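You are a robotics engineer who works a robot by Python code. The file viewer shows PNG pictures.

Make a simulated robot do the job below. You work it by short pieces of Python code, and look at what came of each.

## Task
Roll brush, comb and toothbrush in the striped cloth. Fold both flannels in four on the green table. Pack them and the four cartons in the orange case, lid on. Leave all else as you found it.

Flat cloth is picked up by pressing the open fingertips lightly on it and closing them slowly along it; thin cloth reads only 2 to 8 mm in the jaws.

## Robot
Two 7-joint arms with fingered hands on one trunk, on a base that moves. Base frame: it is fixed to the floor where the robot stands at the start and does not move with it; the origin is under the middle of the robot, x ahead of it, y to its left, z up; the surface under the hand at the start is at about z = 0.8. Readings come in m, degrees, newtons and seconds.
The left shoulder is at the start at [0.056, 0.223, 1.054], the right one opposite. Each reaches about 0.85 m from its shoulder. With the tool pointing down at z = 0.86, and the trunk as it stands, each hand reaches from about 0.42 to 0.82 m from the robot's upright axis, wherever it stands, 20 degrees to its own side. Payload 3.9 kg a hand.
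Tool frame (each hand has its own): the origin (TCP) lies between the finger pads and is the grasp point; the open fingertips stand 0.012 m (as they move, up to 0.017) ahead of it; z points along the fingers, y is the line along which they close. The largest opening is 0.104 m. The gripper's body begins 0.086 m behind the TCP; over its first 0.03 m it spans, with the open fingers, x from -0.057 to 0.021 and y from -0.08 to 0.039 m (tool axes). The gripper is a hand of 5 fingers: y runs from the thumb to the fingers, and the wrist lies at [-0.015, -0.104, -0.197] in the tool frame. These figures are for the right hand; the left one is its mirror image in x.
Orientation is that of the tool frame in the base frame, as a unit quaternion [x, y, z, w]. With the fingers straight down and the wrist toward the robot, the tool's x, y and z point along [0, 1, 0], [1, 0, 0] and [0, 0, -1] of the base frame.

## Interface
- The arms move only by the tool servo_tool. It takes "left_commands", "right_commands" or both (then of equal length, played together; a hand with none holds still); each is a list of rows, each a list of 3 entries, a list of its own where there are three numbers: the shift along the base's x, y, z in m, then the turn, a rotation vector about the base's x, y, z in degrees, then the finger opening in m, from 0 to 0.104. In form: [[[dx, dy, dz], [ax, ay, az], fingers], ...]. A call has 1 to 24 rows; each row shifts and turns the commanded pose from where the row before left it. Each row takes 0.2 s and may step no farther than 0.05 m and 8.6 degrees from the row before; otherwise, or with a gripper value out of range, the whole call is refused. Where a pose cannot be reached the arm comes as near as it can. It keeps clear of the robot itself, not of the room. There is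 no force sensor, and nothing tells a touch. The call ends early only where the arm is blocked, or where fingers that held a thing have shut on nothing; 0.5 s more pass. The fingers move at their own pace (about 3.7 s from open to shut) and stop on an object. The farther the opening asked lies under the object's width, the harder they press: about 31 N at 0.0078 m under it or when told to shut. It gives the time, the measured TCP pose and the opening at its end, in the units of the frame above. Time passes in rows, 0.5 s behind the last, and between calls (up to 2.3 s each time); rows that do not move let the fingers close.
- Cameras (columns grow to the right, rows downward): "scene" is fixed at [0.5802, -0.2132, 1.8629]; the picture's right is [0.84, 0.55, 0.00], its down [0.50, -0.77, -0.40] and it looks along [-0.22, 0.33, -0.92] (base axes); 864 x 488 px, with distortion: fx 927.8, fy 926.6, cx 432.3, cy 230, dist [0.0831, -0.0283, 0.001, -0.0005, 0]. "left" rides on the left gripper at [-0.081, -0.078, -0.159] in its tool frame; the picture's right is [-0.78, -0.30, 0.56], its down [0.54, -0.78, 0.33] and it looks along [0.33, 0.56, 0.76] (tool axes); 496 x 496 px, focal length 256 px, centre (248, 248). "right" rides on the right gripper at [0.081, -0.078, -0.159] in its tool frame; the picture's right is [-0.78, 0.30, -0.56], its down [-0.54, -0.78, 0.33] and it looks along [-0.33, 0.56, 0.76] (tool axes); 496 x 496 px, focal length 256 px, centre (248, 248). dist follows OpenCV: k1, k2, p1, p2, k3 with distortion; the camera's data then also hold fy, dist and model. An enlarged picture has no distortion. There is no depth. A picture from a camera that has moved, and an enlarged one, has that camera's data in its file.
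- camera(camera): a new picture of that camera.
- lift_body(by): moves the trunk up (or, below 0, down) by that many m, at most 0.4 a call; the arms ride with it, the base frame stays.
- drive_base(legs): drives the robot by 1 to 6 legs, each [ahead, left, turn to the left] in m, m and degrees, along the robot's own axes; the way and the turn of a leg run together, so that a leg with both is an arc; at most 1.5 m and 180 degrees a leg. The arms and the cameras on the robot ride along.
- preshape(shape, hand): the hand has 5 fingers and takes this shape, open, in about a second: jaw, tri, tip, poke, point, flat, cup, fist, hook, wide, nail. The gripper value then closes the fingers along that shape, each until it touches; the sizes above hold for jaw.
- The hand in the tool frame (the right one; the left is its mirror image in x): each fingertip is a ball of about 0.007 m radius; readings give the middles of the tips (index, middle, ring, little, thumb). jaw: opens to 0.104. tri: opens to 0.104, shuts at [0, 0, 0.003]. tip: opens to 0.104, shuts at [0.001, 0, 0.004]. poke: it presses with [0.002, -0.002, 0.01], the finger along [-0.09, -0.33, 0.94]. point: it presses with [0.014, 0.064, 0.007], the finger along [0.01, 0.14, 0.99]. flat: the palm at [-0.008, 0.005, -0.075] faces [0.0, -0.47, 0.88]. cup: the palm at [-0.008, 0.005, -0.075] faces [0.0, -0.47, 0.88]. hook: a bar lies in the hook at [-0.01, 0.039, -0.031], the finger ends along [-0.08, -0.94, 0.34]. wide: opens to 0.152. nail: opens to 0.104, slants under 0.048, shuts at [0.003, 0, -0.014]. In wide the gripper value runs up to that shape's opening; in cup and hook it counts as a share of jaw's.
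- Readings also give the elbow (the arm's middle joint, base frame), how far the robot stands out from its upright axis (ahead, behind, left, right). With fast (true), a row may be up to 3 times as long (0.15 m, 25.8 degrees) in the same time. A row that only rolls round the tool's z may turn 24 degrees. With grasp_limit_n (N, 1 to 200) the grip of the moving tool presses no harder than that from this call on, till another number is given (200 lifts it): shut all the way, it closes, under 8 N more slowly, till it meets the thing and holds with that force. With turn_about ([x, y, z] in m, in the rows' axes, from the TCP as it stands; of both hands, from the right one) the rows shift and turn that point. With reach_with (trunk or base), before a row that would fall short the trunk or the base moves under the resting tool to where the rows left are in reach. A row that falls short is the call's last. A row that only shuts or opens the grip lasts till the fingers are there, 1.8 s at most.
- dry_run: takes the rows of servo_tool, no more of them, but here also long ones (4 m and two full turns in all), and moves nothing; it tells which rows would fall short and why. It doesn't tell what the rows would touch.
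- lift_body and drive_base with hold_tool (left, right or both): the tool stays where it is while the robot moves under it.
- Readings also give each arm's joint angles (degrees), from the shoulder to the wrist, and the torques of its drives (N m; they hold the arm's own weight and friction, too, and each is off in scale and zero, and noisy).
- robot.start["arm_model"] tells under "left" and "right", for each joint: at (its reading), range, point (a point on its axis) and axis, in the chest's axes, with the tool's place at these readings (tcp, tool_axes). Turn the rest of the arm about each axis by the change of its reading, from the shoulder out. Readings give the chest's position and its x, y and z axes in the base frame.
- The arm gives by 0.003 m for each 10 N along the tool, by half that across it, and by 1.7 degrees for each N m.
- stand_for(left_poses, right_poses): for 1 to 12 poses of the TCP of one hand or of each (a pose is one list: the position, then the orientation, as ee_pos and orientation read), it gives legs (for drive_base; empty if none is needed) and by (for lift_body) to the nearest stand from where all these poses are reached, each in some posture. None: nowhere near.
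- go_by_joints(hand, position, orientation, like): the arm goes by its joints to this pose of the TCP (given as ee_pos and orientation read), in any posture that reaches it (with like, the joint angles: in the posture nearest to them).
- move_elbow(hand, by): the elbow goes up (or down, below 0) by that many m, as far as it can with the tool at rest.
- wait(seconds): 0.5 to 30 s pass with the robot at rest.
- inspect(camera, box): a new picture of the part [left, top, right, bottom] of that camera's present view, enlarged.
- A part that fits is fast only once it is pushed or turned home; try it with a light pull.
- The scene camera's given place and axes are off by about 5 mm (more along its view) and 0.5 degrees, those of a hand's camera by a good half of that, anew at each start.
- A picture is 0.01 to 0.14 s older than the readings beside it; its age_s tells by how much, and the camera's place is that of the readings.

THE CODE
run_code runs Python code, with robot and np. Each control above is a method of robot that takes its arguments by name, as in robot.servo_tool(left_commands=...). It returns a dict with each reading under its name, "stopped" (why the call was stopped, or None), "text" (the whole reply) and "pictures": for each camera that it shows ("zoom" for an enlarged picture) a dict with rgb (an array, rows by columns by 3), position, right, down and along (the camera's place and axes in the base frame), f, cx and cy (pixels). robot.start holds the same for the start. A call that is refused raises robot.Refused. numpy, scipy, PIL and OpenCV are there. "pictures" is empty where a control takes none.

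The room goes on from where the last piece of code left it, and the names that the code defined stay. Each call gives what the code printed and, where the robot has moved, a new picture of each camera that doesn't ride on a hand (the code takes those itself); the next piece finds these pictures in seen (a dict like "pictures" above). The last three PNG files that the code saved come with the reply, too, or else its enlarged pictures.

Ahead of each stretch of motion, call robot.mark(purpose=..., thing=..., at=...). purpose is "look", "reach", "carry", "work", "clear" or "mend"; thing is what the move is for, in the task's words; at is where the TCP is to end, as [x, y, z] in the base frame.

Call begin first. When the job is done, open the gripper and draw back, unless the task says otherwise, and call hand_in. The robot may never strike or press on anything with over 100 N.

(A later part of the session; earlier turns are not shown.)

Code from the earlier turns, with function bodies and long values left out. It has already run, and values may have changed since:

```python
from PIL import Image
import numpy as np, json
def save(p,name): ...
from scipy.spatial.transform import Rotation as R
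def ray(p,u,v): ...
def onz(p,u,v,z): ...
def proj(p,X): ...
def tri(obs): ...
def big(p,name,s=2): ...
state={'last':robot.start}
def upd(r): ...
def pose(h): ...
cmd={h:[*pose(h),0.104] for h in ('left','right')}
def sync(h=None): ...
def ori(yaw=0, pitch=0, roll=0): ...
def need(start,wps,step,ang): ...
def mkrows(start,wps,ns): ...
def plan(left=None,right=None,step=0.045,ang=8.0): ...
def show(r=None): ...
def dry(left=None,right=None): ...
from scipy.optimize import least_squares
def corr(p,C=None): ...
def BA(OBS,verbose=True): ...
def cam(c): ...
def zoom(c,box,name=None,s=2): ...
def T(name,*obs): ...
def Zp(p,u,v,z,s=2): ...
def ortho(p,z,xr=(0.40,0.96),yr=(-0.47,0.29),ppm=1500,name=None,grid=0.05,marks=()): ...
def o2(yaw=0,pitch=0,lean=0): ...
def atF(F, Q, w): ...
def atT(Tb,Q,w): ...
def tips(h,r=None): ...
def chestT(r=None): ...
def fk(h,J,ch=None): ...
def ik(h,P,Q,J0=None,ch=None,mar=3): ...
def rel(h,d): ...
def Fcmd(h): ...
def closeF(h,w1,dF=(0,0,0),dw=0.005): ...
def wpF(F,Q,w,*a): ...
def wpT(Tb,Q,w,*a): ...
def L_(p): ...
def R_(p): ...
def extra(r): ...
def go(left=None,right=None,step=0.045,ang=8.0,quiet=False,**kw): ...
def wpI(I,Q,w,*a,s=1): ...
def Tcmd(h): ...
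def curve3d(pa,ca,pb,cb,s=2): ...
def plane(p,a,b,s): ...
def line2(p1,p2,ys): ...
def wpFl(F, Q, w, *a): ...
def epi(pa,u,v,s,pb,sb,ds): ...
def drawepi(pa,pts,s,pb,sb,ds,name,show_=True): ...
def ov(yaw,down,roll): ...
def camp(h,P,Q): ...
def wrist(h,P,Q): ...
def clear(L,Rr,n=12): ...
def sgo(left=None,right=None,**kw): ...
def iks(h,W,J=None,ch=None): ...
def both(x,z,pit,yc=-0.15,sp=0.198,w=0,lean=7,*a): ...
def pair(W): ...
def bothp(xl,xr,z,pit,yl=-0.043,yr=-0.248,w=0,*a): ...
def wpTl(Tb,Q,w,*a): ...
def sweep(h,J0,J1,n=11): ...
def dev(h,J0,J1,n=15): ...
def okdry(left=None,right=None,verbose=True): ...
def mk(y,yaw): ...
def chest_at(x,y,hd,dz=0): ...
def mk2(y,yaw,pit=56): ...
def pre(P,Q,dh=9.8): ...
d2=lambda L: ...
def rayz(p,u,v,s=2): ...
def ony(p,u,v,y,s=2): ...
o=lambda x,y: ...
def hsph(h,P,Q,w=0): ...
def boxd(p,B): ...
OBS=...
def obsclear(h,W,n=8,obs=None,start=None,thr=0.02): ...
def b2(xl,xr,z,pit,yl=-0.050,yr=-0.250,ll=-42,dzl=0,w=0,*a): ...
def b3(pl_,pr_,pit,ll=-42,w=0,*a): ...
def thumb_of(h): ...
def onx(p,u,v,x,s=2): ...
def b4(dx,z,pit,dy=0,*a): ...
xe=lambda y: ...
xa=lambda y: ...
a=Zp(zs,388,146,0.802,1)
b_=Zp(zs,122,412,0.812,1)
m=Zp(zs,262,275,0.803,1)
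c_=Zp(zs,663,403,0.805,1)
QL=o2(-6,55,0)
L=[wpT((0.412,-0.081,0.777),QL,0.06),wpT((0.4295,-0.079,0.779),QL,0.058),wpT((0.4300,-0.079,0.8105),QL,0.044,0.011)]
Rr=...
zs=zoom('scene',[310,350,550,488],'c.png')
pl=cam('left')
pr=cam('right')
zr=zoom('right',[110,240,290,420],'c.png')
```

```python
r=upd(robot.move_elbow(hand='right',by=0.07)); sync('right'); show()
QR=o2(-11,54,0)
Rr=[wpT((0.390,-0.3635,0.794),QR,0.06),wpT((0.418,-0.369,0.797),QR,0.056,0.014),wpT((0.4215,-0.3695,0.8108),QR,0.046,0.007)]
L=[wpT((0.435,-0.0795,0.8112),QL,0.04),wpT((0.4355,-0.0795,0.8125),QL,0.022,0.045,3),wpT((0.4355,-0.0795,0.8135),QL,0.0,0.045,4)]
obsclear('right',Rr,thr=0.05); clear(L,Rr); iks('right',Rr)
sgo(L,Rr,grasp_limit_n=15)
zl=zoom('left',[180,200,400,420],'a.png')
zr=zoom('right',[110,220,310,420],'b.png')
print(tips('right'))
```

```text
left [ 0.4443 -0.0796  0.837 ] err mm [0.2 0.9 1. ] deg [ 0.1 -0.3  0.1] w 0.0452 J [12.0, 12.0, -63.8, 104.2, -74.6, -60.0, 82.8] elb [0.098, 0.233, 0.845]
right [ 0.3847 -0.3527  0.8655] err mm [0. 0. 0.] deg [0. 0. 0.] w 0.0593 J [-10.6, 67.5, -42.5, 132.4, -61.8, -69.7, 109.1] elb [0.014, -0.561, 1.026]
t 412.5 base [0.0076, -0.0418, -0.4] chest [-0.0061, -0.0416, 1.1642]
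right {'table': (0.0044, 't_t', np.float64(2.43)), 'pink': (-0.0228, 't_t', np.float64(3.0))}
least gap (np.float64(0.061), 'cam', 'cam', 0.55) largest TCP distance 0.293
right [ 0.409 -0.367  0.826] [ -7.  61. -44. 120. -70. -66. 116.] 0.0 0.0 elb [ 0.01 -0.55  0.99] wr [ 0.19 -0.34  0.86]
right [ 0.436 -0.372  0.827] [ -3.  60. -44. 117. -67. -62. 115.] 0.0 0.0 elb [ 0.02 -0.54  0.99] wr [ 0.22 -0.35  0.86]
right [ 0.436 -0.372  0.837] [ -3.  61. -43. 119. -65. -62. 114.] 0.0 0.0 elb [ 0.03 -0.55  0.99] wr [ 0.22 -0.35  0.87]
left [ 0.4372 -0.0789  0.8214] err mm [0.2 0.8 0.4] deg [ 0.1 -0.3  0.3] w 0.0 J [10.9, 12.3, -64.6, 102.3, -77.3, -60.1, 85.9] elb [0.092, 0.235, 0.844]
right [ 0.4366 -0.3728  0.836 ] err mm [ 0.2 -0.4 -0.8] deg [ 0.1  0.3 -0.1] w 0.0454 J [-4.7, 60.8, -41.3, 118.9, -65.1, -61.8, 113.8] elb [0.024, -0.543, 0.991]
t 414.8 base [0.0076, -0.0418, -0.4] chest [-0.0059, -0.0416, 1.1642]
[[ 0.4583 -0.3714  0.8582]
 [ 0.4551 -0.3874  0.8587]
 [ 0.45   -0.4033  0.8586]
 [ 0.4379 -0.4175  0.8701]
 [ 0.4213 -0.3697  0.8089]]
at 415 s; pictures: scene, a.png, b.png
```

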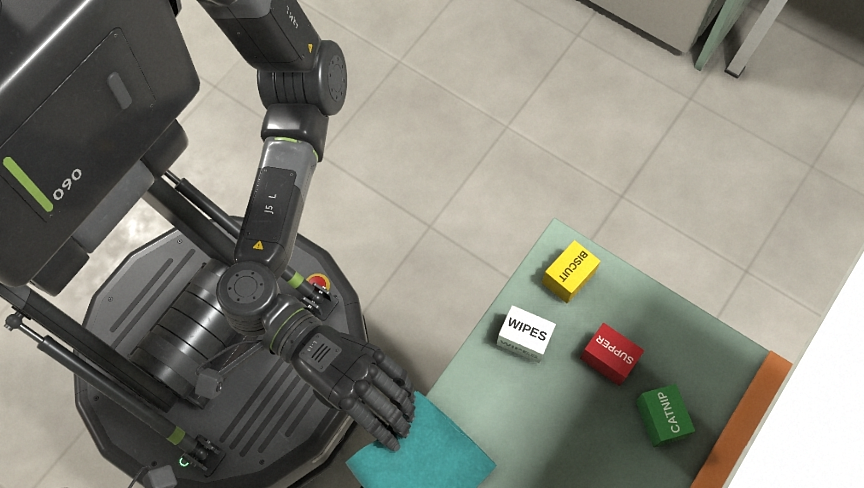

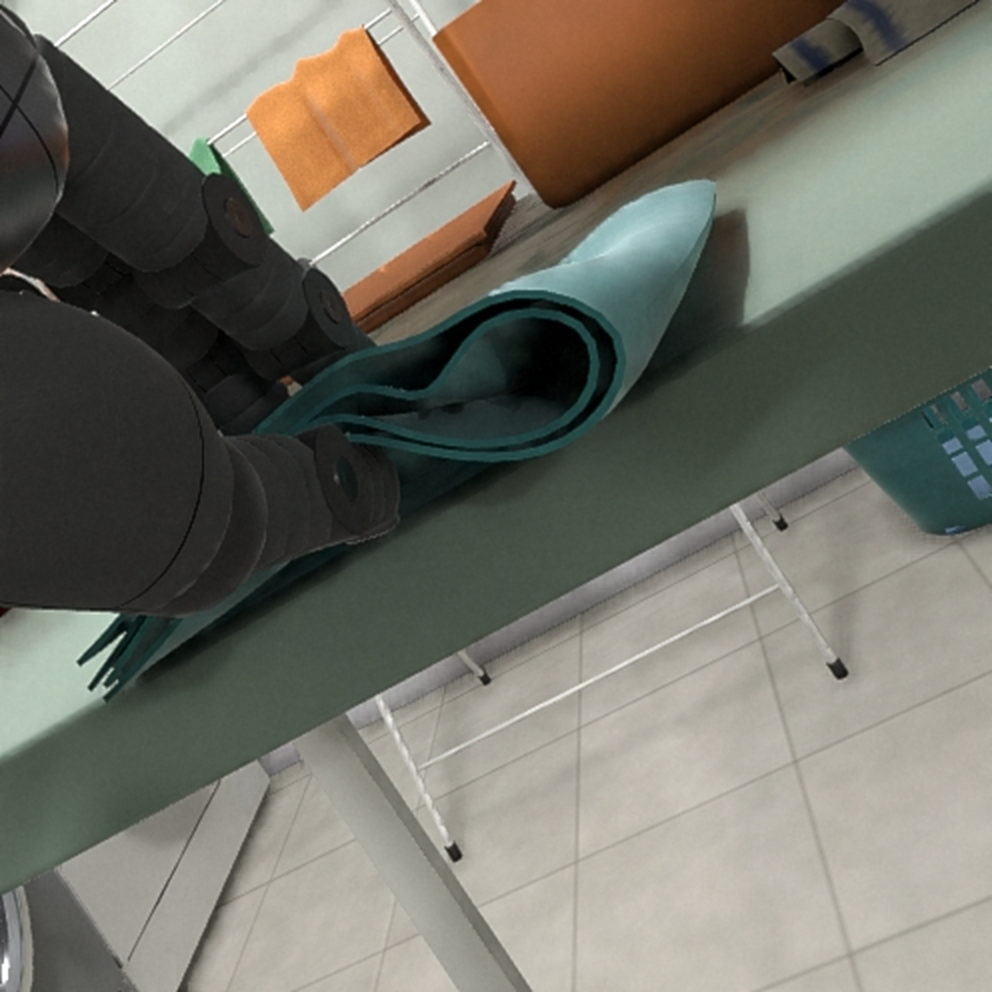

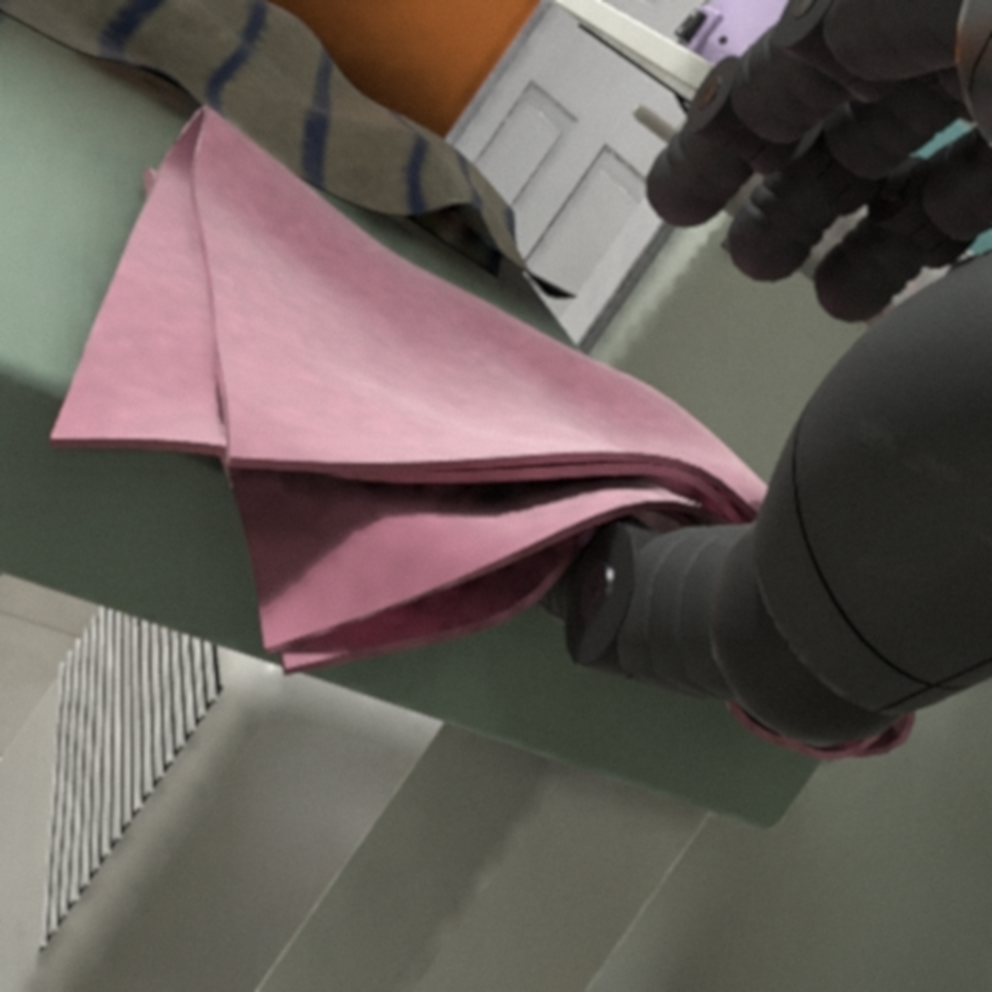

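```python
go(None,[wpT((0.4235,-0.370,0.8135),QR,0.0,0.045,8)],grasp_limit_n=15,quiet=True)
zr=zoom('right',[110,220,310,420],'c.png')
print(tips('right')); show()
for bx in (0.18,0.2):
    ch=chest_at(bx,-0.042,-0.4); print(bx)
    iks('left',[((0.78,-0.205,1.01),o2(-3,32,0)),((0.872,-0.205,0.91),o2(-3,27,0)),((0.80,-0.203,0.828),o2(-3,10,0))],J=[75,-10,-80,40,30,-54,71],ch=ch)
```

```text
[[ 0.4363 -0.3638  0.8269]
 [ 0.4336 -0.3825  0.8269]
 [ 0.4234 -0.3972  0.8252]
 [ 0.413  -0.4098  0.8351]
 [ 0.4257 -0.3694  0.8138]]
left [ 0.4382 -0.0771  0.8208] err mm [ 1.2  2.6 -0.2] deg [ 0.  -0.2  0.2] w 0.0 J [10.9, 12.2, -64.6, 102.1, -77.3, -60.1, 86.0] elb [0.092, 0.234, 0.844]
right [ 0.4293 -0.3698  0.8261] err mm [4.1 0.5 5.2] deg [-0.4 -0.3 -0.1] w 0.0 J [-6.2, 59.9, -41.9, 117.4, -68.8, -62.5, 115.9] elb [0.019, -0.54, 0.987]
t 417.5 base [0.0078, -0.0419, -0.4] chest [-0.0047, -0.0384, 1.1646]
0.18
left [ 0.78  -0.205  1.01 ] [ 83.  -8. -85.  74.  11. -80.  83.] 0.0 0.0 elb [0.52 0.12 1.11] wr [ 0.59 -0.18  1.12]
left [ 0.872 -0.205  0.91 ] [ 78. -20. -90.  33.  15. -51.  80.] 0.7 0.2 elb [0.5  0.05 1.09] wr [ 0.69 -0.18  1.04]
left [ 0.8   -0.203  0.828] [ 72. -17. -87.  41.  26. -59.  72.] 0.0 0.0 elb [0.5  0.07 1.06] wr [ 0.66 -0.18  1.  ]
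0.2
left [ 0.78  -0.205  1.01 ] [ 82.  -7. -86.  79.  10. -84.  84.] 0.0 0.0 elb [0.54 0.12 1.11] wr [ 0.59 -0.18  1.12]
left [ 0.872 -0.205  0.91 ] [ 76. -16. -87.  43.  11. -57.  81.] 0.0 0.0 elb [0.52 0.07 1.08] wr [ 0.69 -0.18  1.04]
left [ 0.8   -0.203  0.828] [ 70. -14. -85.  49.  22. -65.  74.] 0.0 0.0 elb [0.52 0.08 1.05] wr [ 0.66 -0.18  1.  ]
at 418 s; pictures: scene, c.png
```

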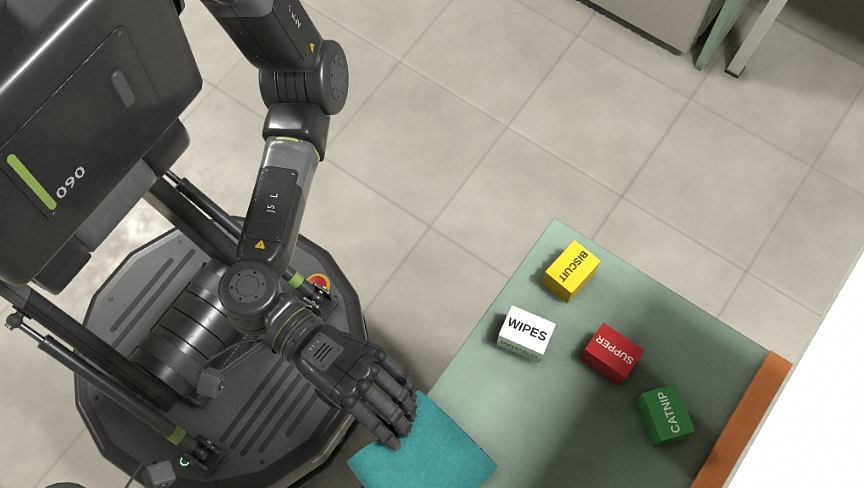

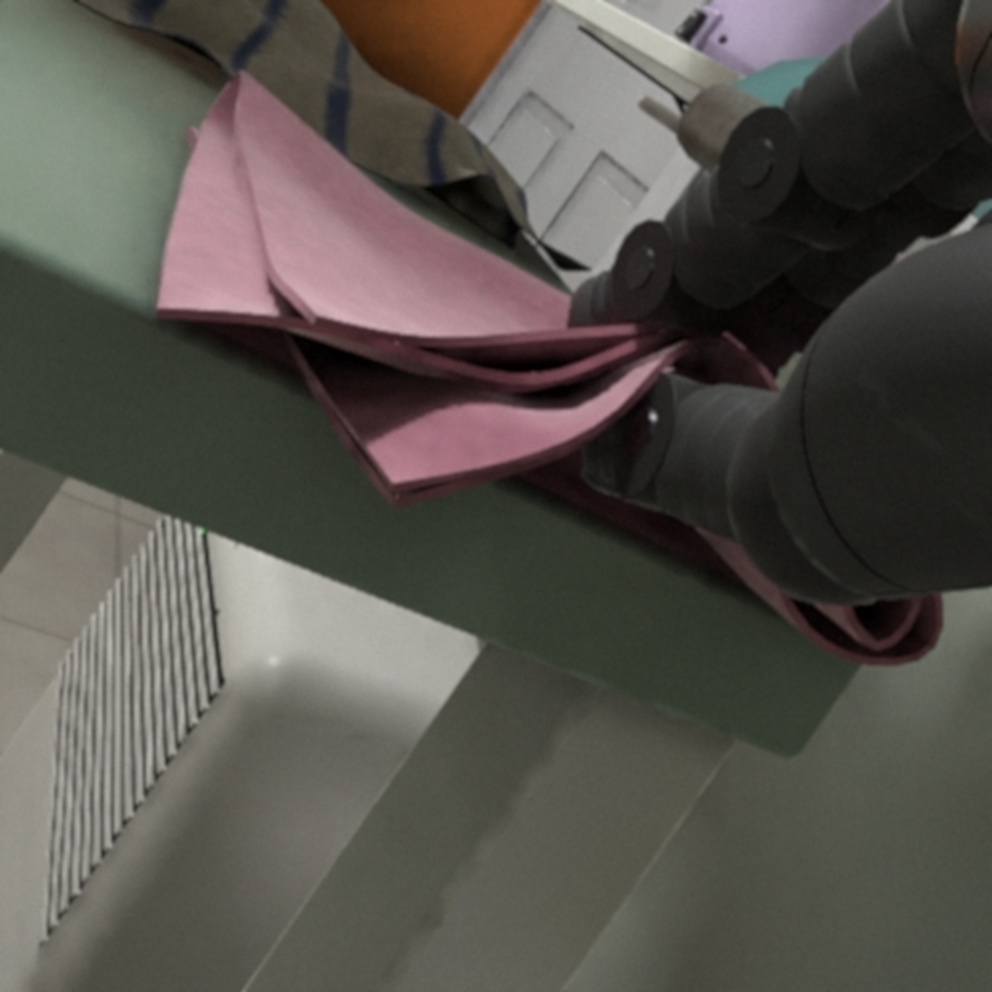

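```python
cmd['left'][2]=0; cmd['right'][2]=0
L=[((0.455,-0.081,0.875),o2(-6,48,0),0),((0.50,-0.085,0.95),o2(-4,38,0),0),((0.53,-0.09,1.015),o2(-3,32,0),0)]
Rr=[((0.442,-0.363,0.882),o2(-10,46,0),0),((0.49,-0.355,0.955),o2(-6,36,0),0),((0.52,-0.352,1.015),o2(-3,30,0),0)]
robot.mark(purpose='carry',thing='teal flannel and pink flannel',at=[0.53,-0.09,1.015])
sgo(L,Rr,step=0.03,grasp_limit_n=15)
pl=cam('left'); big(pl,'a.png'); pr=cam('right'); big(pr,'b.png')
zs=zoom('scene',[310,350,550,488],'c.png')
```

```text
left [ 0.5305 -0.089   1.0155] err mm [0.5 1.  0.5] deg [ 0.  -0.2 -0. ] w 0.0 J [44.4, -2.1, -49.1, 111.3, -20.0, -91.9, 43.0] elb [0.264, 0.154, 0.928]
right [ 0.5204 -0.3523  1.0138] err mm [ 0.4 -0.3 -1.2] deg [-0.1  0.2 -0.5] w 0.0 J [39.5, 68.2, -34.8, 128.2, 23.5, -63.6, 59.8] elb [0.123, -0.564, 1.067]
t 421.0 base [0.0076, -0.0418, -0.4] chest [-0.0042, -0.0421, 1.1644]
at 421 s; pictures: scene, a.png, b.png, c.png
```

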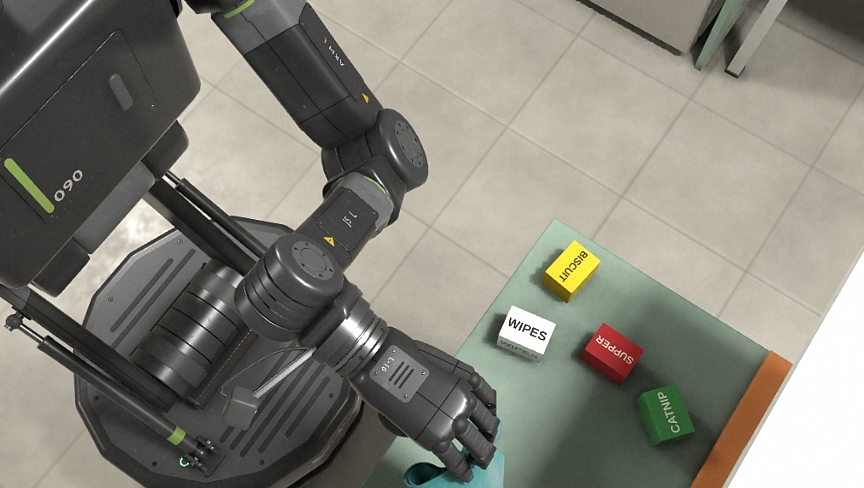

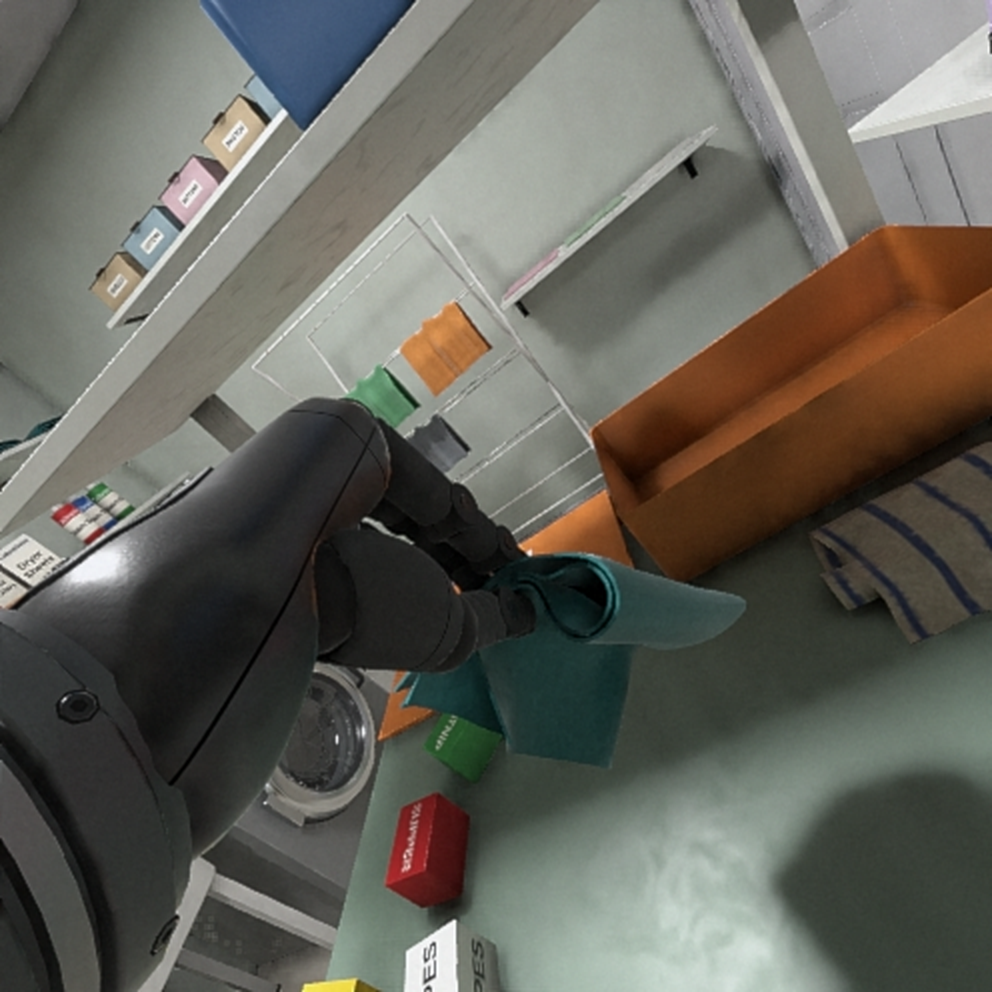

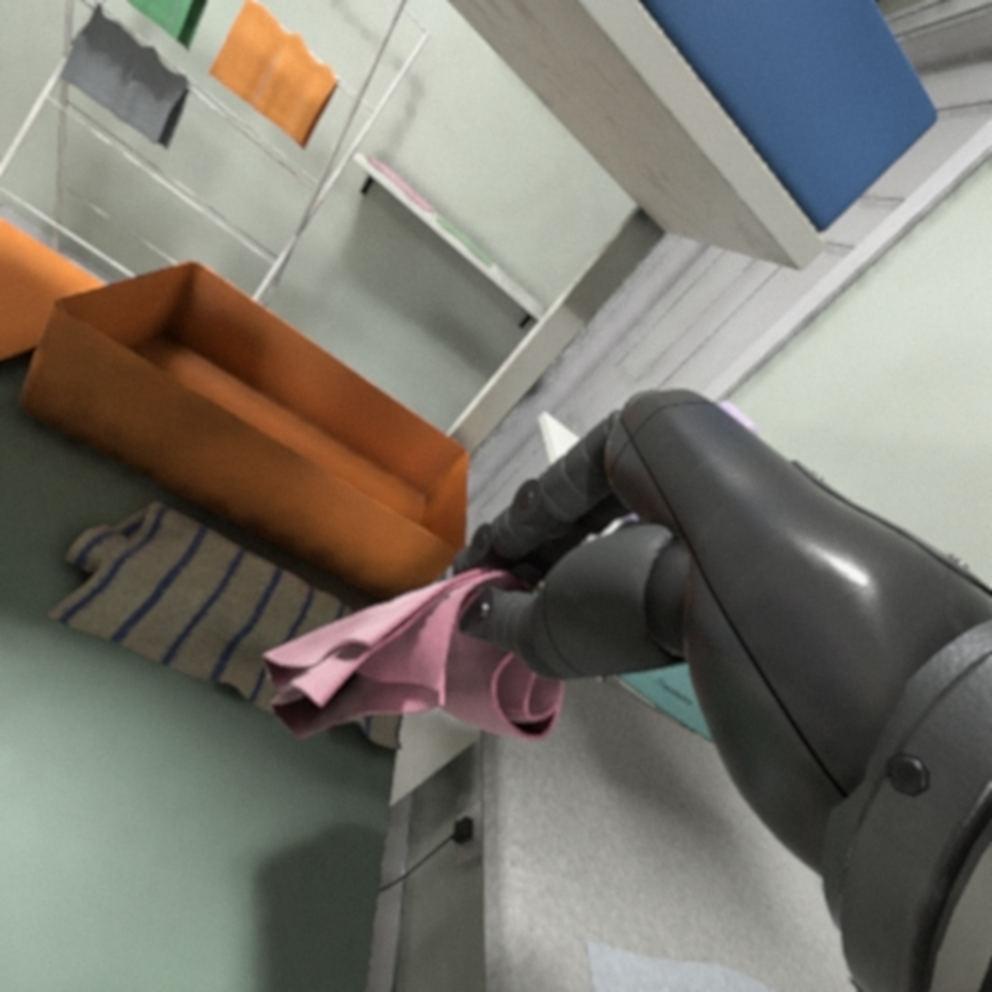

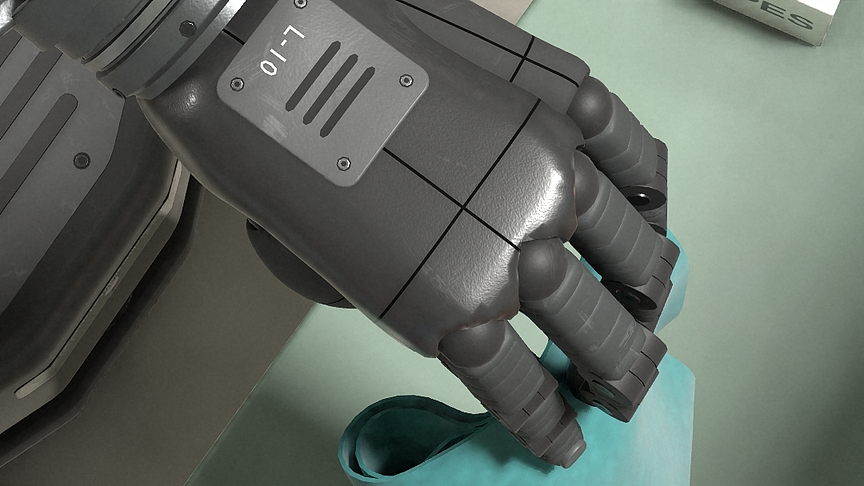

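```python
zl=zoom('left',[180,230,400,450],'a.png')
zr=zoom('right',[110,230,310,430],'b.png')
zr2=zoom('right',[0,100,250,350],'c.png')
zl2=zoom('left',[270,90,496,316],'d.png')
Image.open('d.png').save('d.png')
a=Image.open('a.png');b_=Image.open('b.png');I=Image.new('RGB',(1984,992));I.paste(a,(0,0));I.paste(b_,(992,0));I.save('ab.png')
Image.open('c.png').save('c.png');Image.open('d.png').save('d.png')
```

```text
at 421 s; pictures: ab.png, c.png, d.png
```

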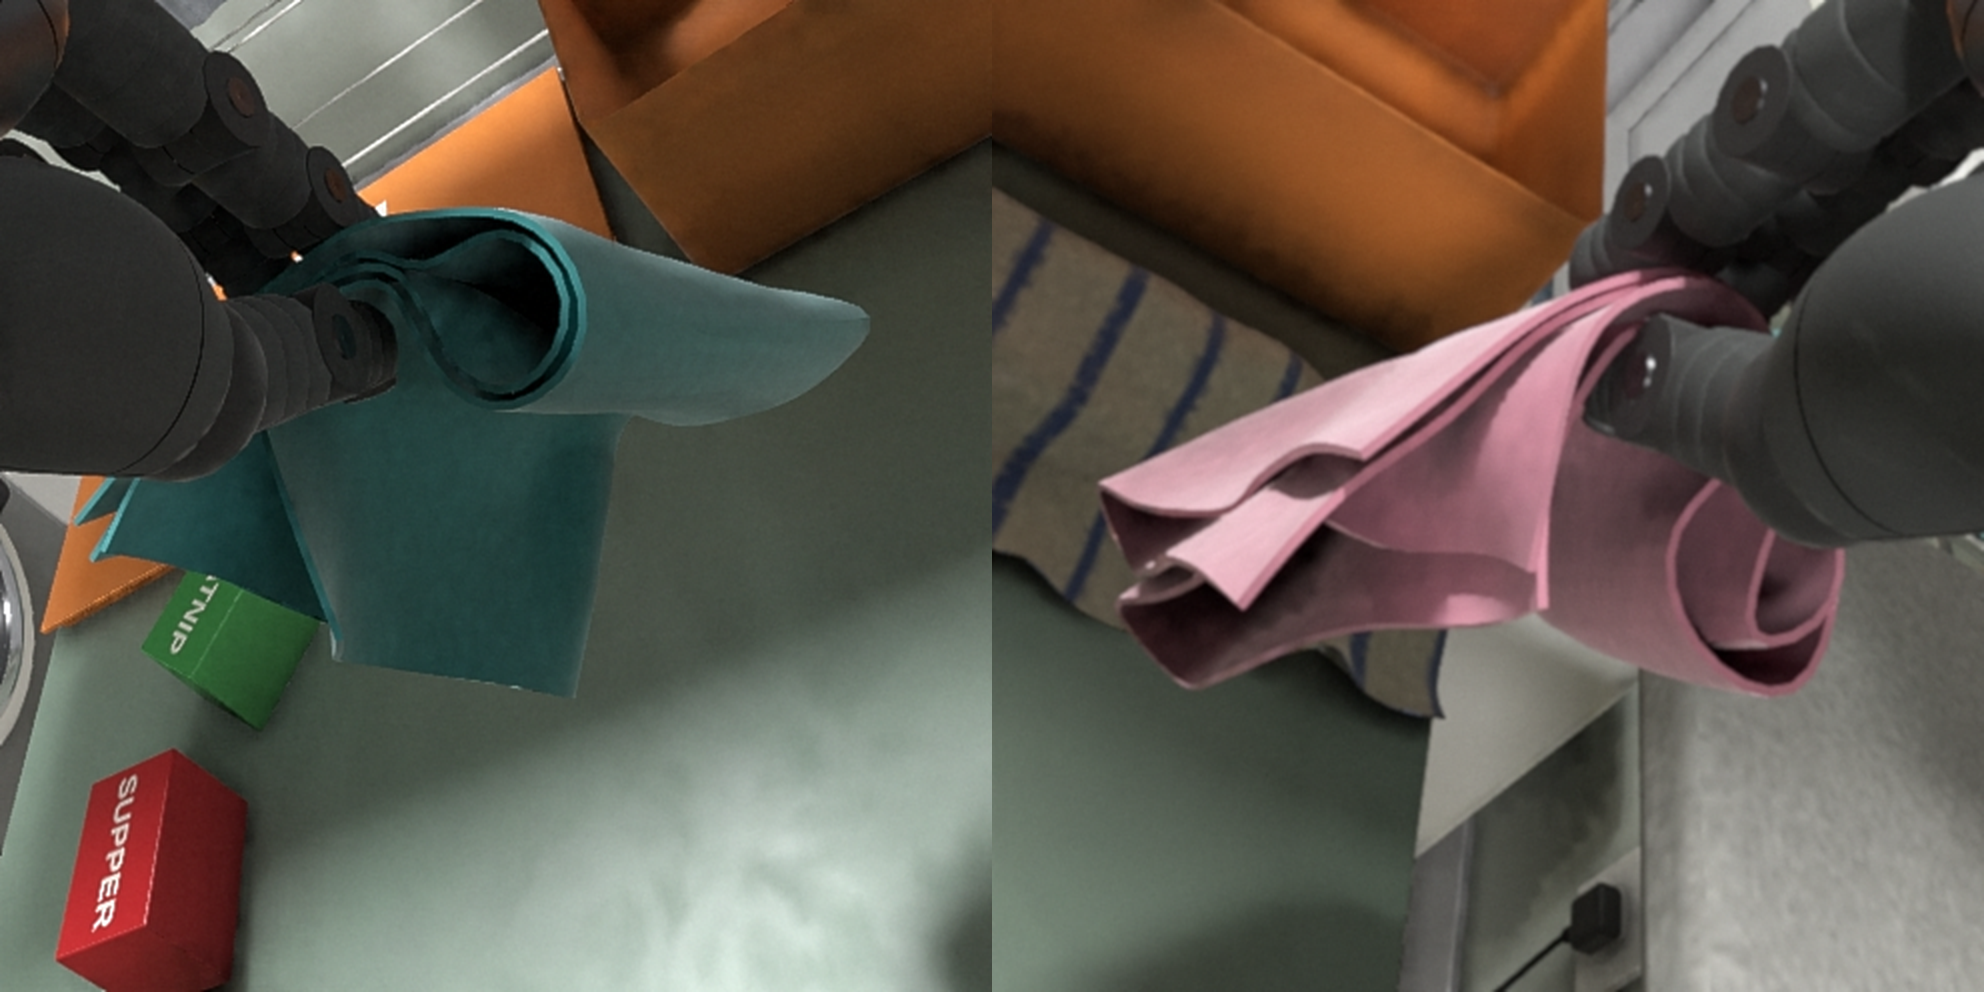

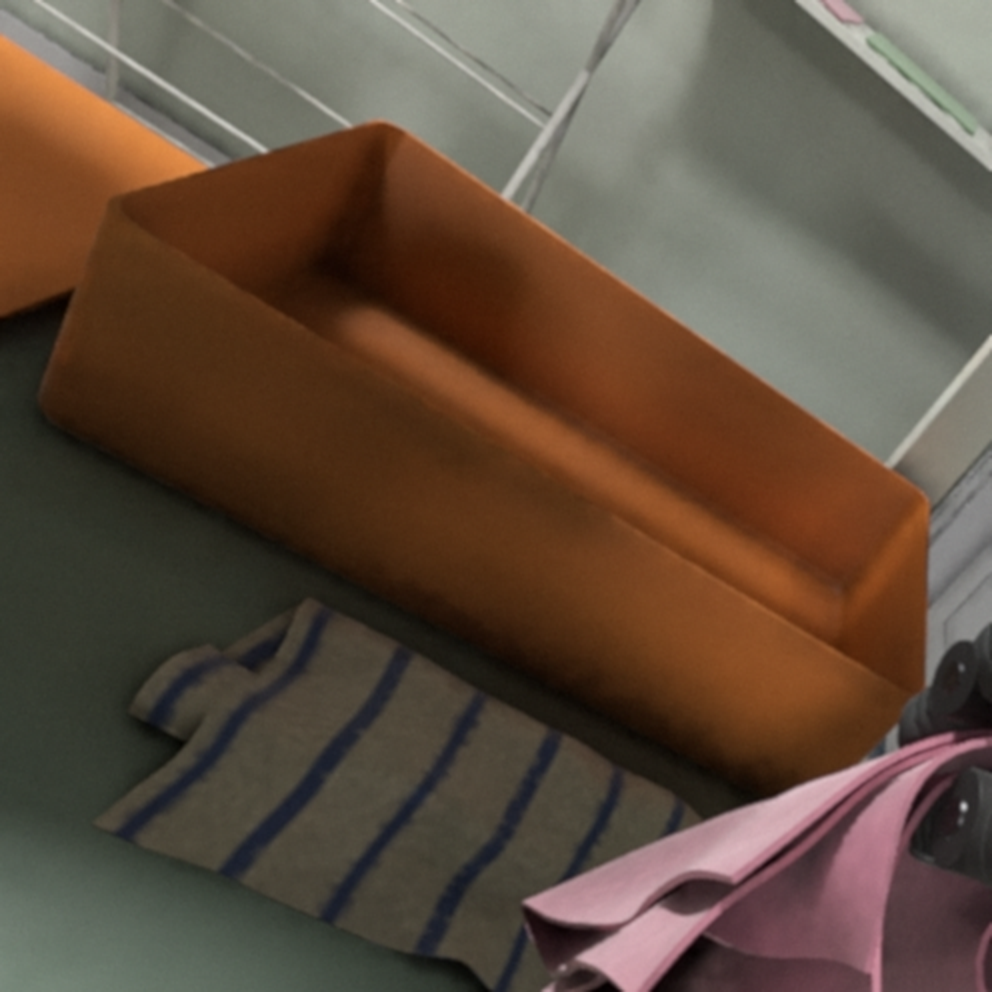

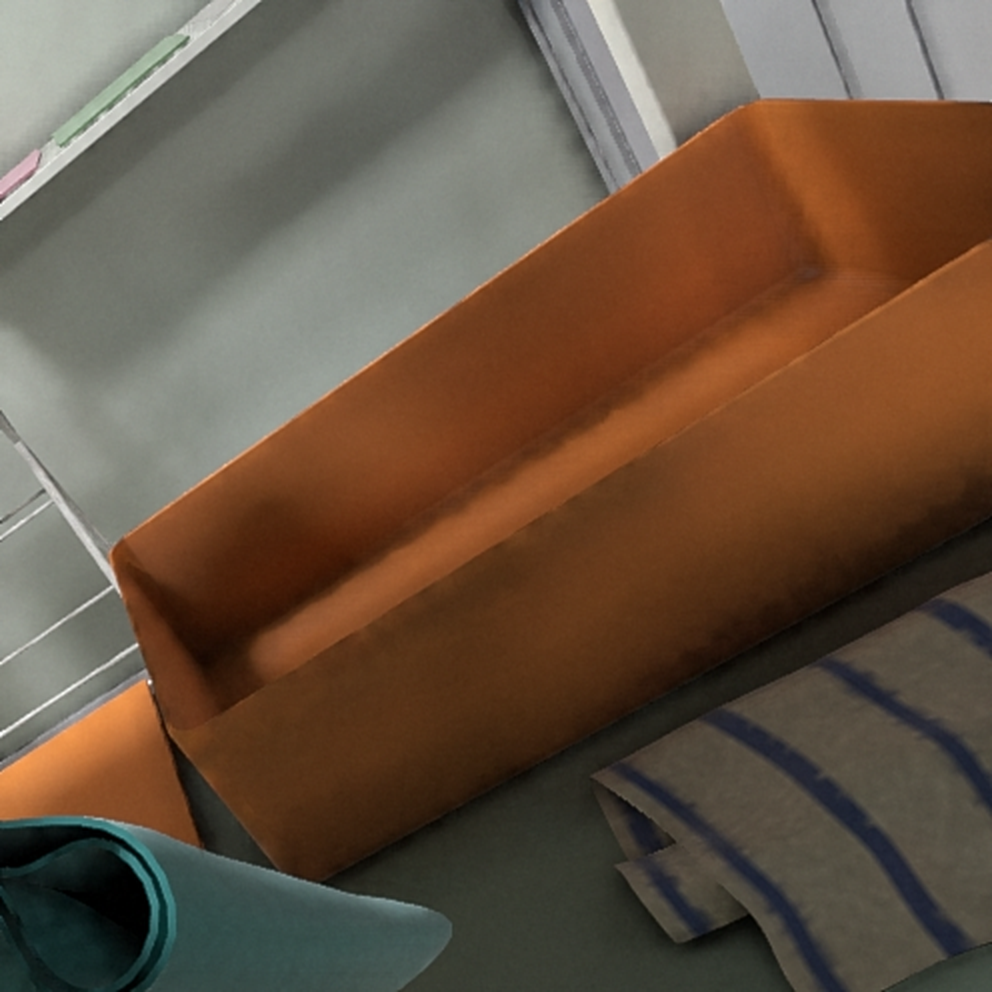

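```python
def fitrect(obs,x0,fixz=None):
    # obs: (pic,s,side,pts) ; sides: near/far/left/right
    def res(p):
        cx,cy,yaw,a,b,z=p; z=fixz or z; c,s_=np.cos(np.radians(yaw)),np.sin(np.radians(yaw)); ex=np.array([c,s_,0]);ey=np.array([-s_,c,0]);C=np.array([cx,cy,z]);out=[]
        for pic,s,side,pts in obs:
            o,d={'near':(C-a*ex,ey),'far':(C+a*ex,ey),'left':(C+b*ey,ex),'right':(C-b*ey,ex)}[side]
            uv=proj(corr(pic),np.array([o-0.08*d,o+0.08*d]))*s; t=uv[1]-uv[0]; t/=np.linalg.norm(t); n=np.array([-t[1],t[0]])
            out+=list((np.array(pts,float)-uv[0])@n)
        return np.array(out)
    r=least_squares(res,x0); print(np.round(r.x,4),'rms px',np.sqrt(np.mean(r.fun**2)).round(2)); return r.x
obsC=[(zr2,2,'far',[(410,130),(600,262),(800,402),(905,478)]),(zr2,2,'left',[(130,193),(250,158),(360,125)]),(zr2,2,'near',[(150,232),(300,325),(600,505),(750,598),(890,683)]),(zr2,2,'right',[(929,520),(926,600),(922,680)]),
 (zl2,2,'far',[(130,535),(300,413),(500,272),(740,107)]),(zl2,2,'right',[(780,99),(880,100),(980,102)]),(zl2,2,'near',[(220,715),(400,605),(640,455),(850,328),(980,247)]),(zl2,2,'left',[(118,585),(140,650),(165,715)])]
CASE=fitrect(obsC,[0.82,-0.28,-2.4,0.094,0.16,0.893]); fitrect(obsC,CASE,0.893)
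print(Zp(zr2,70,432,0.7995),Zp(zr2,300,560,0.7995),Zp(zl2,330,877,0.7995),Zp(zl2,980,525,0.7995))
print(T('floor corner FR',(zr2,845,588,2),(zl2,812,272,2)))
print('board edge',Zp(pr,485,740,0.86),Zp(pr,487,980,0.86))
```

```text
[ 0.8235 -0.2787 -2.4121  0.0989  0.1637  0.8915] rms px 1.13
[ 0.8204 -0.2782 -2.3971  0.0982  0.1625  0.8915] rms px 1.22
[ 0.7347 -0.1239  0.7995] [ 0.7281 -0.2068  0.7995] [ 0.7356 -0.1254  0.7995] [ 0.7252 -0.3602  0.7995]
floor corner FR [ 0.9229 -0.4469  0.8016] [[-0.6, 0.8], [-0.8, -1.0]]
[ 0.9229 -0.4469  0.8016]
board edge [ 0.5792 -0.4767  0.86  ] [ 0.4565 -0.4707  0.86  ]
at 421 s; pictures: none, as the robot has not moved
```

```python
def ond(p,u,v,C,dist,s=2):
    q=corr(p); c=q['position']; X=onz(q,u/s,v/s,c[2]-0.05); d=(X-c)/np.linalg.norm(X-c)
    bq=d@(c-C); disc=bq*bq-((c-C)@(c-C)-dist**2)
    if disc<0: return [np.round(c+d*(-bq)-C,3)]
    return [np.round(c+d*(-bq+sg*np.sqrt(disc))-C,3) for sg in (-1,1)]
PL=pose('left')[0]; PR=pose('right')[0]
print('teal')
for nm,u,v,d in [('far right',868,318,0.118),('bottom left',575,695,0.115),('bend',335,660,0.07),('near left',95,555,0.058),('loop',585,320,0.052),('bottom mid',700,425,0.105)]: print(nm,ond(zl,u,v,PL,d))
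print('pink')
for nm,u,v,d in [('far left top',1100-992,485,0.115),('far left low',1190-992,687,0.115),('near left top',1243-992,608,0.06),('near left low',1545-992,608,0.055),('loop',1790-992,695,0.06),('bottom',1530-992,615,0.105)]: print(nm,ond(zr,u,v,PR,d))
print(Zp(zs,345,440,1.0,1)-PL,Zp(zs,693,375,0.92,1)-PL,Zp(zs,688,275,0.98,1)-PL)
```

```text
teal
far right [array([-0.09 , -0.071,  0.028]), array([ 0.03 , -0.068, -0.092])]
bottom left [array([-0.104, -0.041,  0.026]), array([-0.001,  0.024, -0.113])]
bend [array([-0.07 , -0.002,  0.002]), array([-0.018,  0.041, -0.054])]
near left [array([-0.049,  0.027,  0.016]), array([-0.02 ,  0.054, -0.006])]
loop [array([-0.033, -0.04 , -0.005]), array([ 0.013, -0.028, -0.042])]
bottom mid [array([-0.086, -0.056,  0.023]), array([ 0.031, -0.026, -0.097])]
pink
far left top [array([-0.085,  0.073,  0.027]), array([ 0.018,  0.044, -0.105])]
far left low [array([-0.093,  0.063,  0.024]), array([-0.007,  0.015, -0.114])]
near left top [array([-0.04 ,  0.036, -0.042])]
near left low [array([-0.053,  0.015, -0.006]), array([-0.015, -0.016, -0.05 ])]
loop [array([-0.059, -0.012,  0.004]), array([-0.034, -0.043, -0.025])]
bottom [array([-0.088,  0.045,  0.035]), array([ 0.018, -0.043, -0.094])]
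[-0.0369 -0.0341 -0.0155] [ 0.0267  0.0424 -0.0955] [ 0.0135  0.0536 -0.0355]
at 421 s; pictures: none, as the robot has not moved
```

```python
cC=np.array([0.8235,-0.2787,0]); cyaw=-2.4; Rc=R.from_euler('z',cyaw,degrees=True)
def cf(a,b,z): return cC+Rc.apply([a,b,z])
def setwalls():
    OBS.update({'nearwall':(cf(-0.0975,0,0.8455),(0.0015,0.1637,0.046),cyaw),'farwall':(cf(0.0975,0,0.8455),(0.0015,0.1637,0.046),cyaw),'leftwall':(cf(0,0.1622,0.8455),(0.099,0.0015,0.046),cyaw),'rightwall':(cf(0,-0.1622,0.8455),(0.099,0.0015,0.046),cyaw)})
setwalls(); OBS.pop('pink',None); OBS['board']=((0.3,-0.67,0.845),(0.5,0.2,0.015),-2); OBS['iron']=((0.63,-0.61,0.93),(0.13,0.06,0.07),0)
def lay(b0,b1,yaw=-3):
    B=lambda f:b0+(b1-b0)*f
    return [(cf(-0.03,b0,1.012),o2(yaw,33,0),0),(cf(0.03,b0,0.975),o2(yaw,37,0),0),(cf(0.058,b0,0.925),o2(yaw,38,0),0,0.025),(cf(0.054,b0,0.908),o2(yaw,37,0),0,0.02),(cf(0.034,B(0.3),0.884),o2(yaw,32,0),0,0.02),(cf(0.008,B(0.65),0.857),o2(yaw,22,0),0,0.02),(cf(-0.011,B(0.9),0.838),o2(yaw,12,0),0,0.015),(cf(-0.019,b1,0.826),o2(yaw,8,0),0,0.012)]
WP=lay(-0.055,-0.072); WT=lay(0.088,0.071)
st=lambda h:(cmd[h][0]+[0.19,0,0],cmd[h][1],0)
rel=lambda W:[(W[-1][0]+[0,0,0.002],W[-1][1],0.036),(W[-1][0]+[0.004,0,0.06],W[-1][1],0.04)]
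obsclear('right',WP+rel(WP),start=st('right'),thr=0.04); obsclear('left',WT+rel(WT),start=st('left'),thr=0.04)
ch=chest_at(0.198,-0.043,-0.4); iks('right',WP,ch=ch); iks('left',WT,ch=ch)
print(state['last'].keys())
```

```text
right {'table': (0.0149, 't_t', np.float64(9.0)), 'nearwall': (0.0021, 'thenar', np.float64(8.0)), 'farwall': (0.0312, 't_i', np.float64(4.0)), 'rightwall': (0.0311, 'litk', np.float64(8.0))}
left {'table': (0.0149, 't_t', np.float64(9.0)), 'nearwall': (0.0021, 'thenar', np.float64(8.0)), 'farwall': (0.0311, 't_m', np.float64(4.0)), 'leftwall': (0.0297, 't_l', np.float64(5.0))}
right [ 0.791 -0.332  1.012] [ 48.  54. -40. 113.  18. -61.  53.] 0.0 0.0 elb [ 0.38 -0.53  1.03] wr [ 0.6  -0.34  1.12]
right [ 0.851 -0.335  0.975] [ 47.  46. -42.  99.   9. -49.  53.] 0.0 0.0 elb [ 0.4 -0.5  1. ] wr [ 0.65 -0.34  1.07]
right [ 0.879 -0.336  0.925] [ 45.  41. -42.  88.   1. -40.  55.] 0.0 0.0 elb [ 0.4  -0.47  0.98] wr [ 0.67 -0.34  1.02]
right [ 0.875 -0.336  0.908] [ 43.  41. -43.  88.   1. -39.  56.] 0.0 0.0 elb [ 0.4  -0.47  0.98] wr [ 0.67 -0.34  1.  ]
right [ 0.855 -0.34   0.884] [ 42.  43. -44.  90.   6. -42.  55.] 0.0 0.0 elb [ 0.39 -0.48  0.98] wr [ 0.66 -0.35  1.  ]
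right [ 0.829 -0.345  0.857] [ 44.  46. -47.  91.  18. -48.  49.] 0.0 0.0 elb [ 0.39 -0.49  0.99] wr [ 0.66 -0.35  1.  ]
right [ 0.81  -0.348  0.838] [ 47.  46. -49.  89.  29. -54.  43.] 0.0 0.0 elb [ 0.4  -0.49  1.  ] wr [ 0.67 -0.36  1.01]
right [ 0.802 -0.35   0.826] [ 48.  46. -50.  88.  33. -56.  41.] 0.0 0.0 elb [ 0.4  -0.49  1.  ] wr [ 0.67 -0.36  1.01]
left [ 0.797 -0.19   1.012] [ 54. -16. -50.  79. -23. -78.  51.] 0.0 0.0 elb [0.48 0.07 0.98] wr [ 0.6  -0.16  1.12]
left [ 0.857 -0.192  0.975] [ 57. -16. -51.  63. -27. -63.  59.] 0.0 0.0 elb [0.49 0.07 0.99] wr [ 0.66 -0.17  1.07]
left [ 0.885 -0.193  0.925] [ 58. -18. -53.  48. -32. -52.  69.] 0.0 0.0 elb [0.48 0.06 1.  ] wr [ 0.68 -0.17  1.02]
left [ 0.881 -0.193  0.908] [ 57. -18. -53.  48. -32. -52.  70.] 0.0 0.0 elb [0.48 0.06 0.99] wr [ 0.68 -0.17  1.  ]
left [ 0.861 -0.197  0.884] [ 54. -18. -52.  50. -29. -55.  66.] 0.0 0.0 elb [0.47 0.06 0.98] wr [ 0.67 -0.17  1.  ]
left [ 0.835 -0.202  0.857] [ 53. -20. -50.  50. -20. -60.  59.] 0.0 0.0 elb [0.47 0.05 0.98] wr [ 0.67 -0.18  1.  ]
left [ 0.816 -0.206  0.838] [ 58. -20. -54.  46.  -6. -64.  57.] 0.0 0.0 elb [0.48 0.05 1.  ] wr [ 0.67 -0.18  1.01]
left [ 0.807 -0.207  0.826] [ 60. -20. -57.  43.   1. -65.  57.] 0.0 0.0 elb [0.49 0.05 1.01] wr [ 0.68 -0.19  1.01]
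dict_keys(['stopped', 'text', 't', 'left_ee_pos', 'left_orientation', 'left_width', 'left_shape', 'left_fingertips', 'left_joint angles', 'left_joint torques', 'left_elbow', 'right_ee_pos', 'right_orientation', 'right_width', 'right_shape', 'right_fingertips', 'right_joint angles', 'right_joint torques', 'right_elbow', "left joints allow a turn about the tool's z of", "right joints allow a turn about the tool's z of", 'trunk travel left (down, up)', 'robot x, y, heading', 'stands out', 'chest position', 'chest axes', 'pictures'])
at 421 s; pictures: none, as the robot has not moved
```

```python
robot.mark(purpose='carry',thing='teal flannel and pink flannel',at=[0.71,-0.353,1.014])
r=upd(robot.drive_base(legs=[[0.19,0,0]])); sync(); cmd['left'][2]=0; cmd['right'][2]=0; show(); print(r['stands out'])
pl=cam('left'); big(pl,'a.png'); pr=cam('right'); big(pr,'b.png')
```

```text
left [ 0.7184 -0.0892  1.0149] err mm [0. 0. 0.] deg [0. 0. 0.] w 0.0 J [44.4, -2.1, -49.1, 111.2, -20.0, -91.8, 43.0] elb [0.45, 0.153, 0.928]
right [ 0.7086 -0.352   1.0135] err mm [0. 0. 0.] deg [0. 0. 0.] w 0.0 J [39.5, 68.1, -34.9, 128.3, 23.6, -63.7, 59.8] elb [0.312, -0.565, 1.067]
t 423.6 base [0.1994, -0.0405, -0.4] chest [0.1835, -0.0433, 1.1644]
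[0.55, 0.38, 0.28, 0.6]
at 424 s; pictures: scene, a.png, b.png
```

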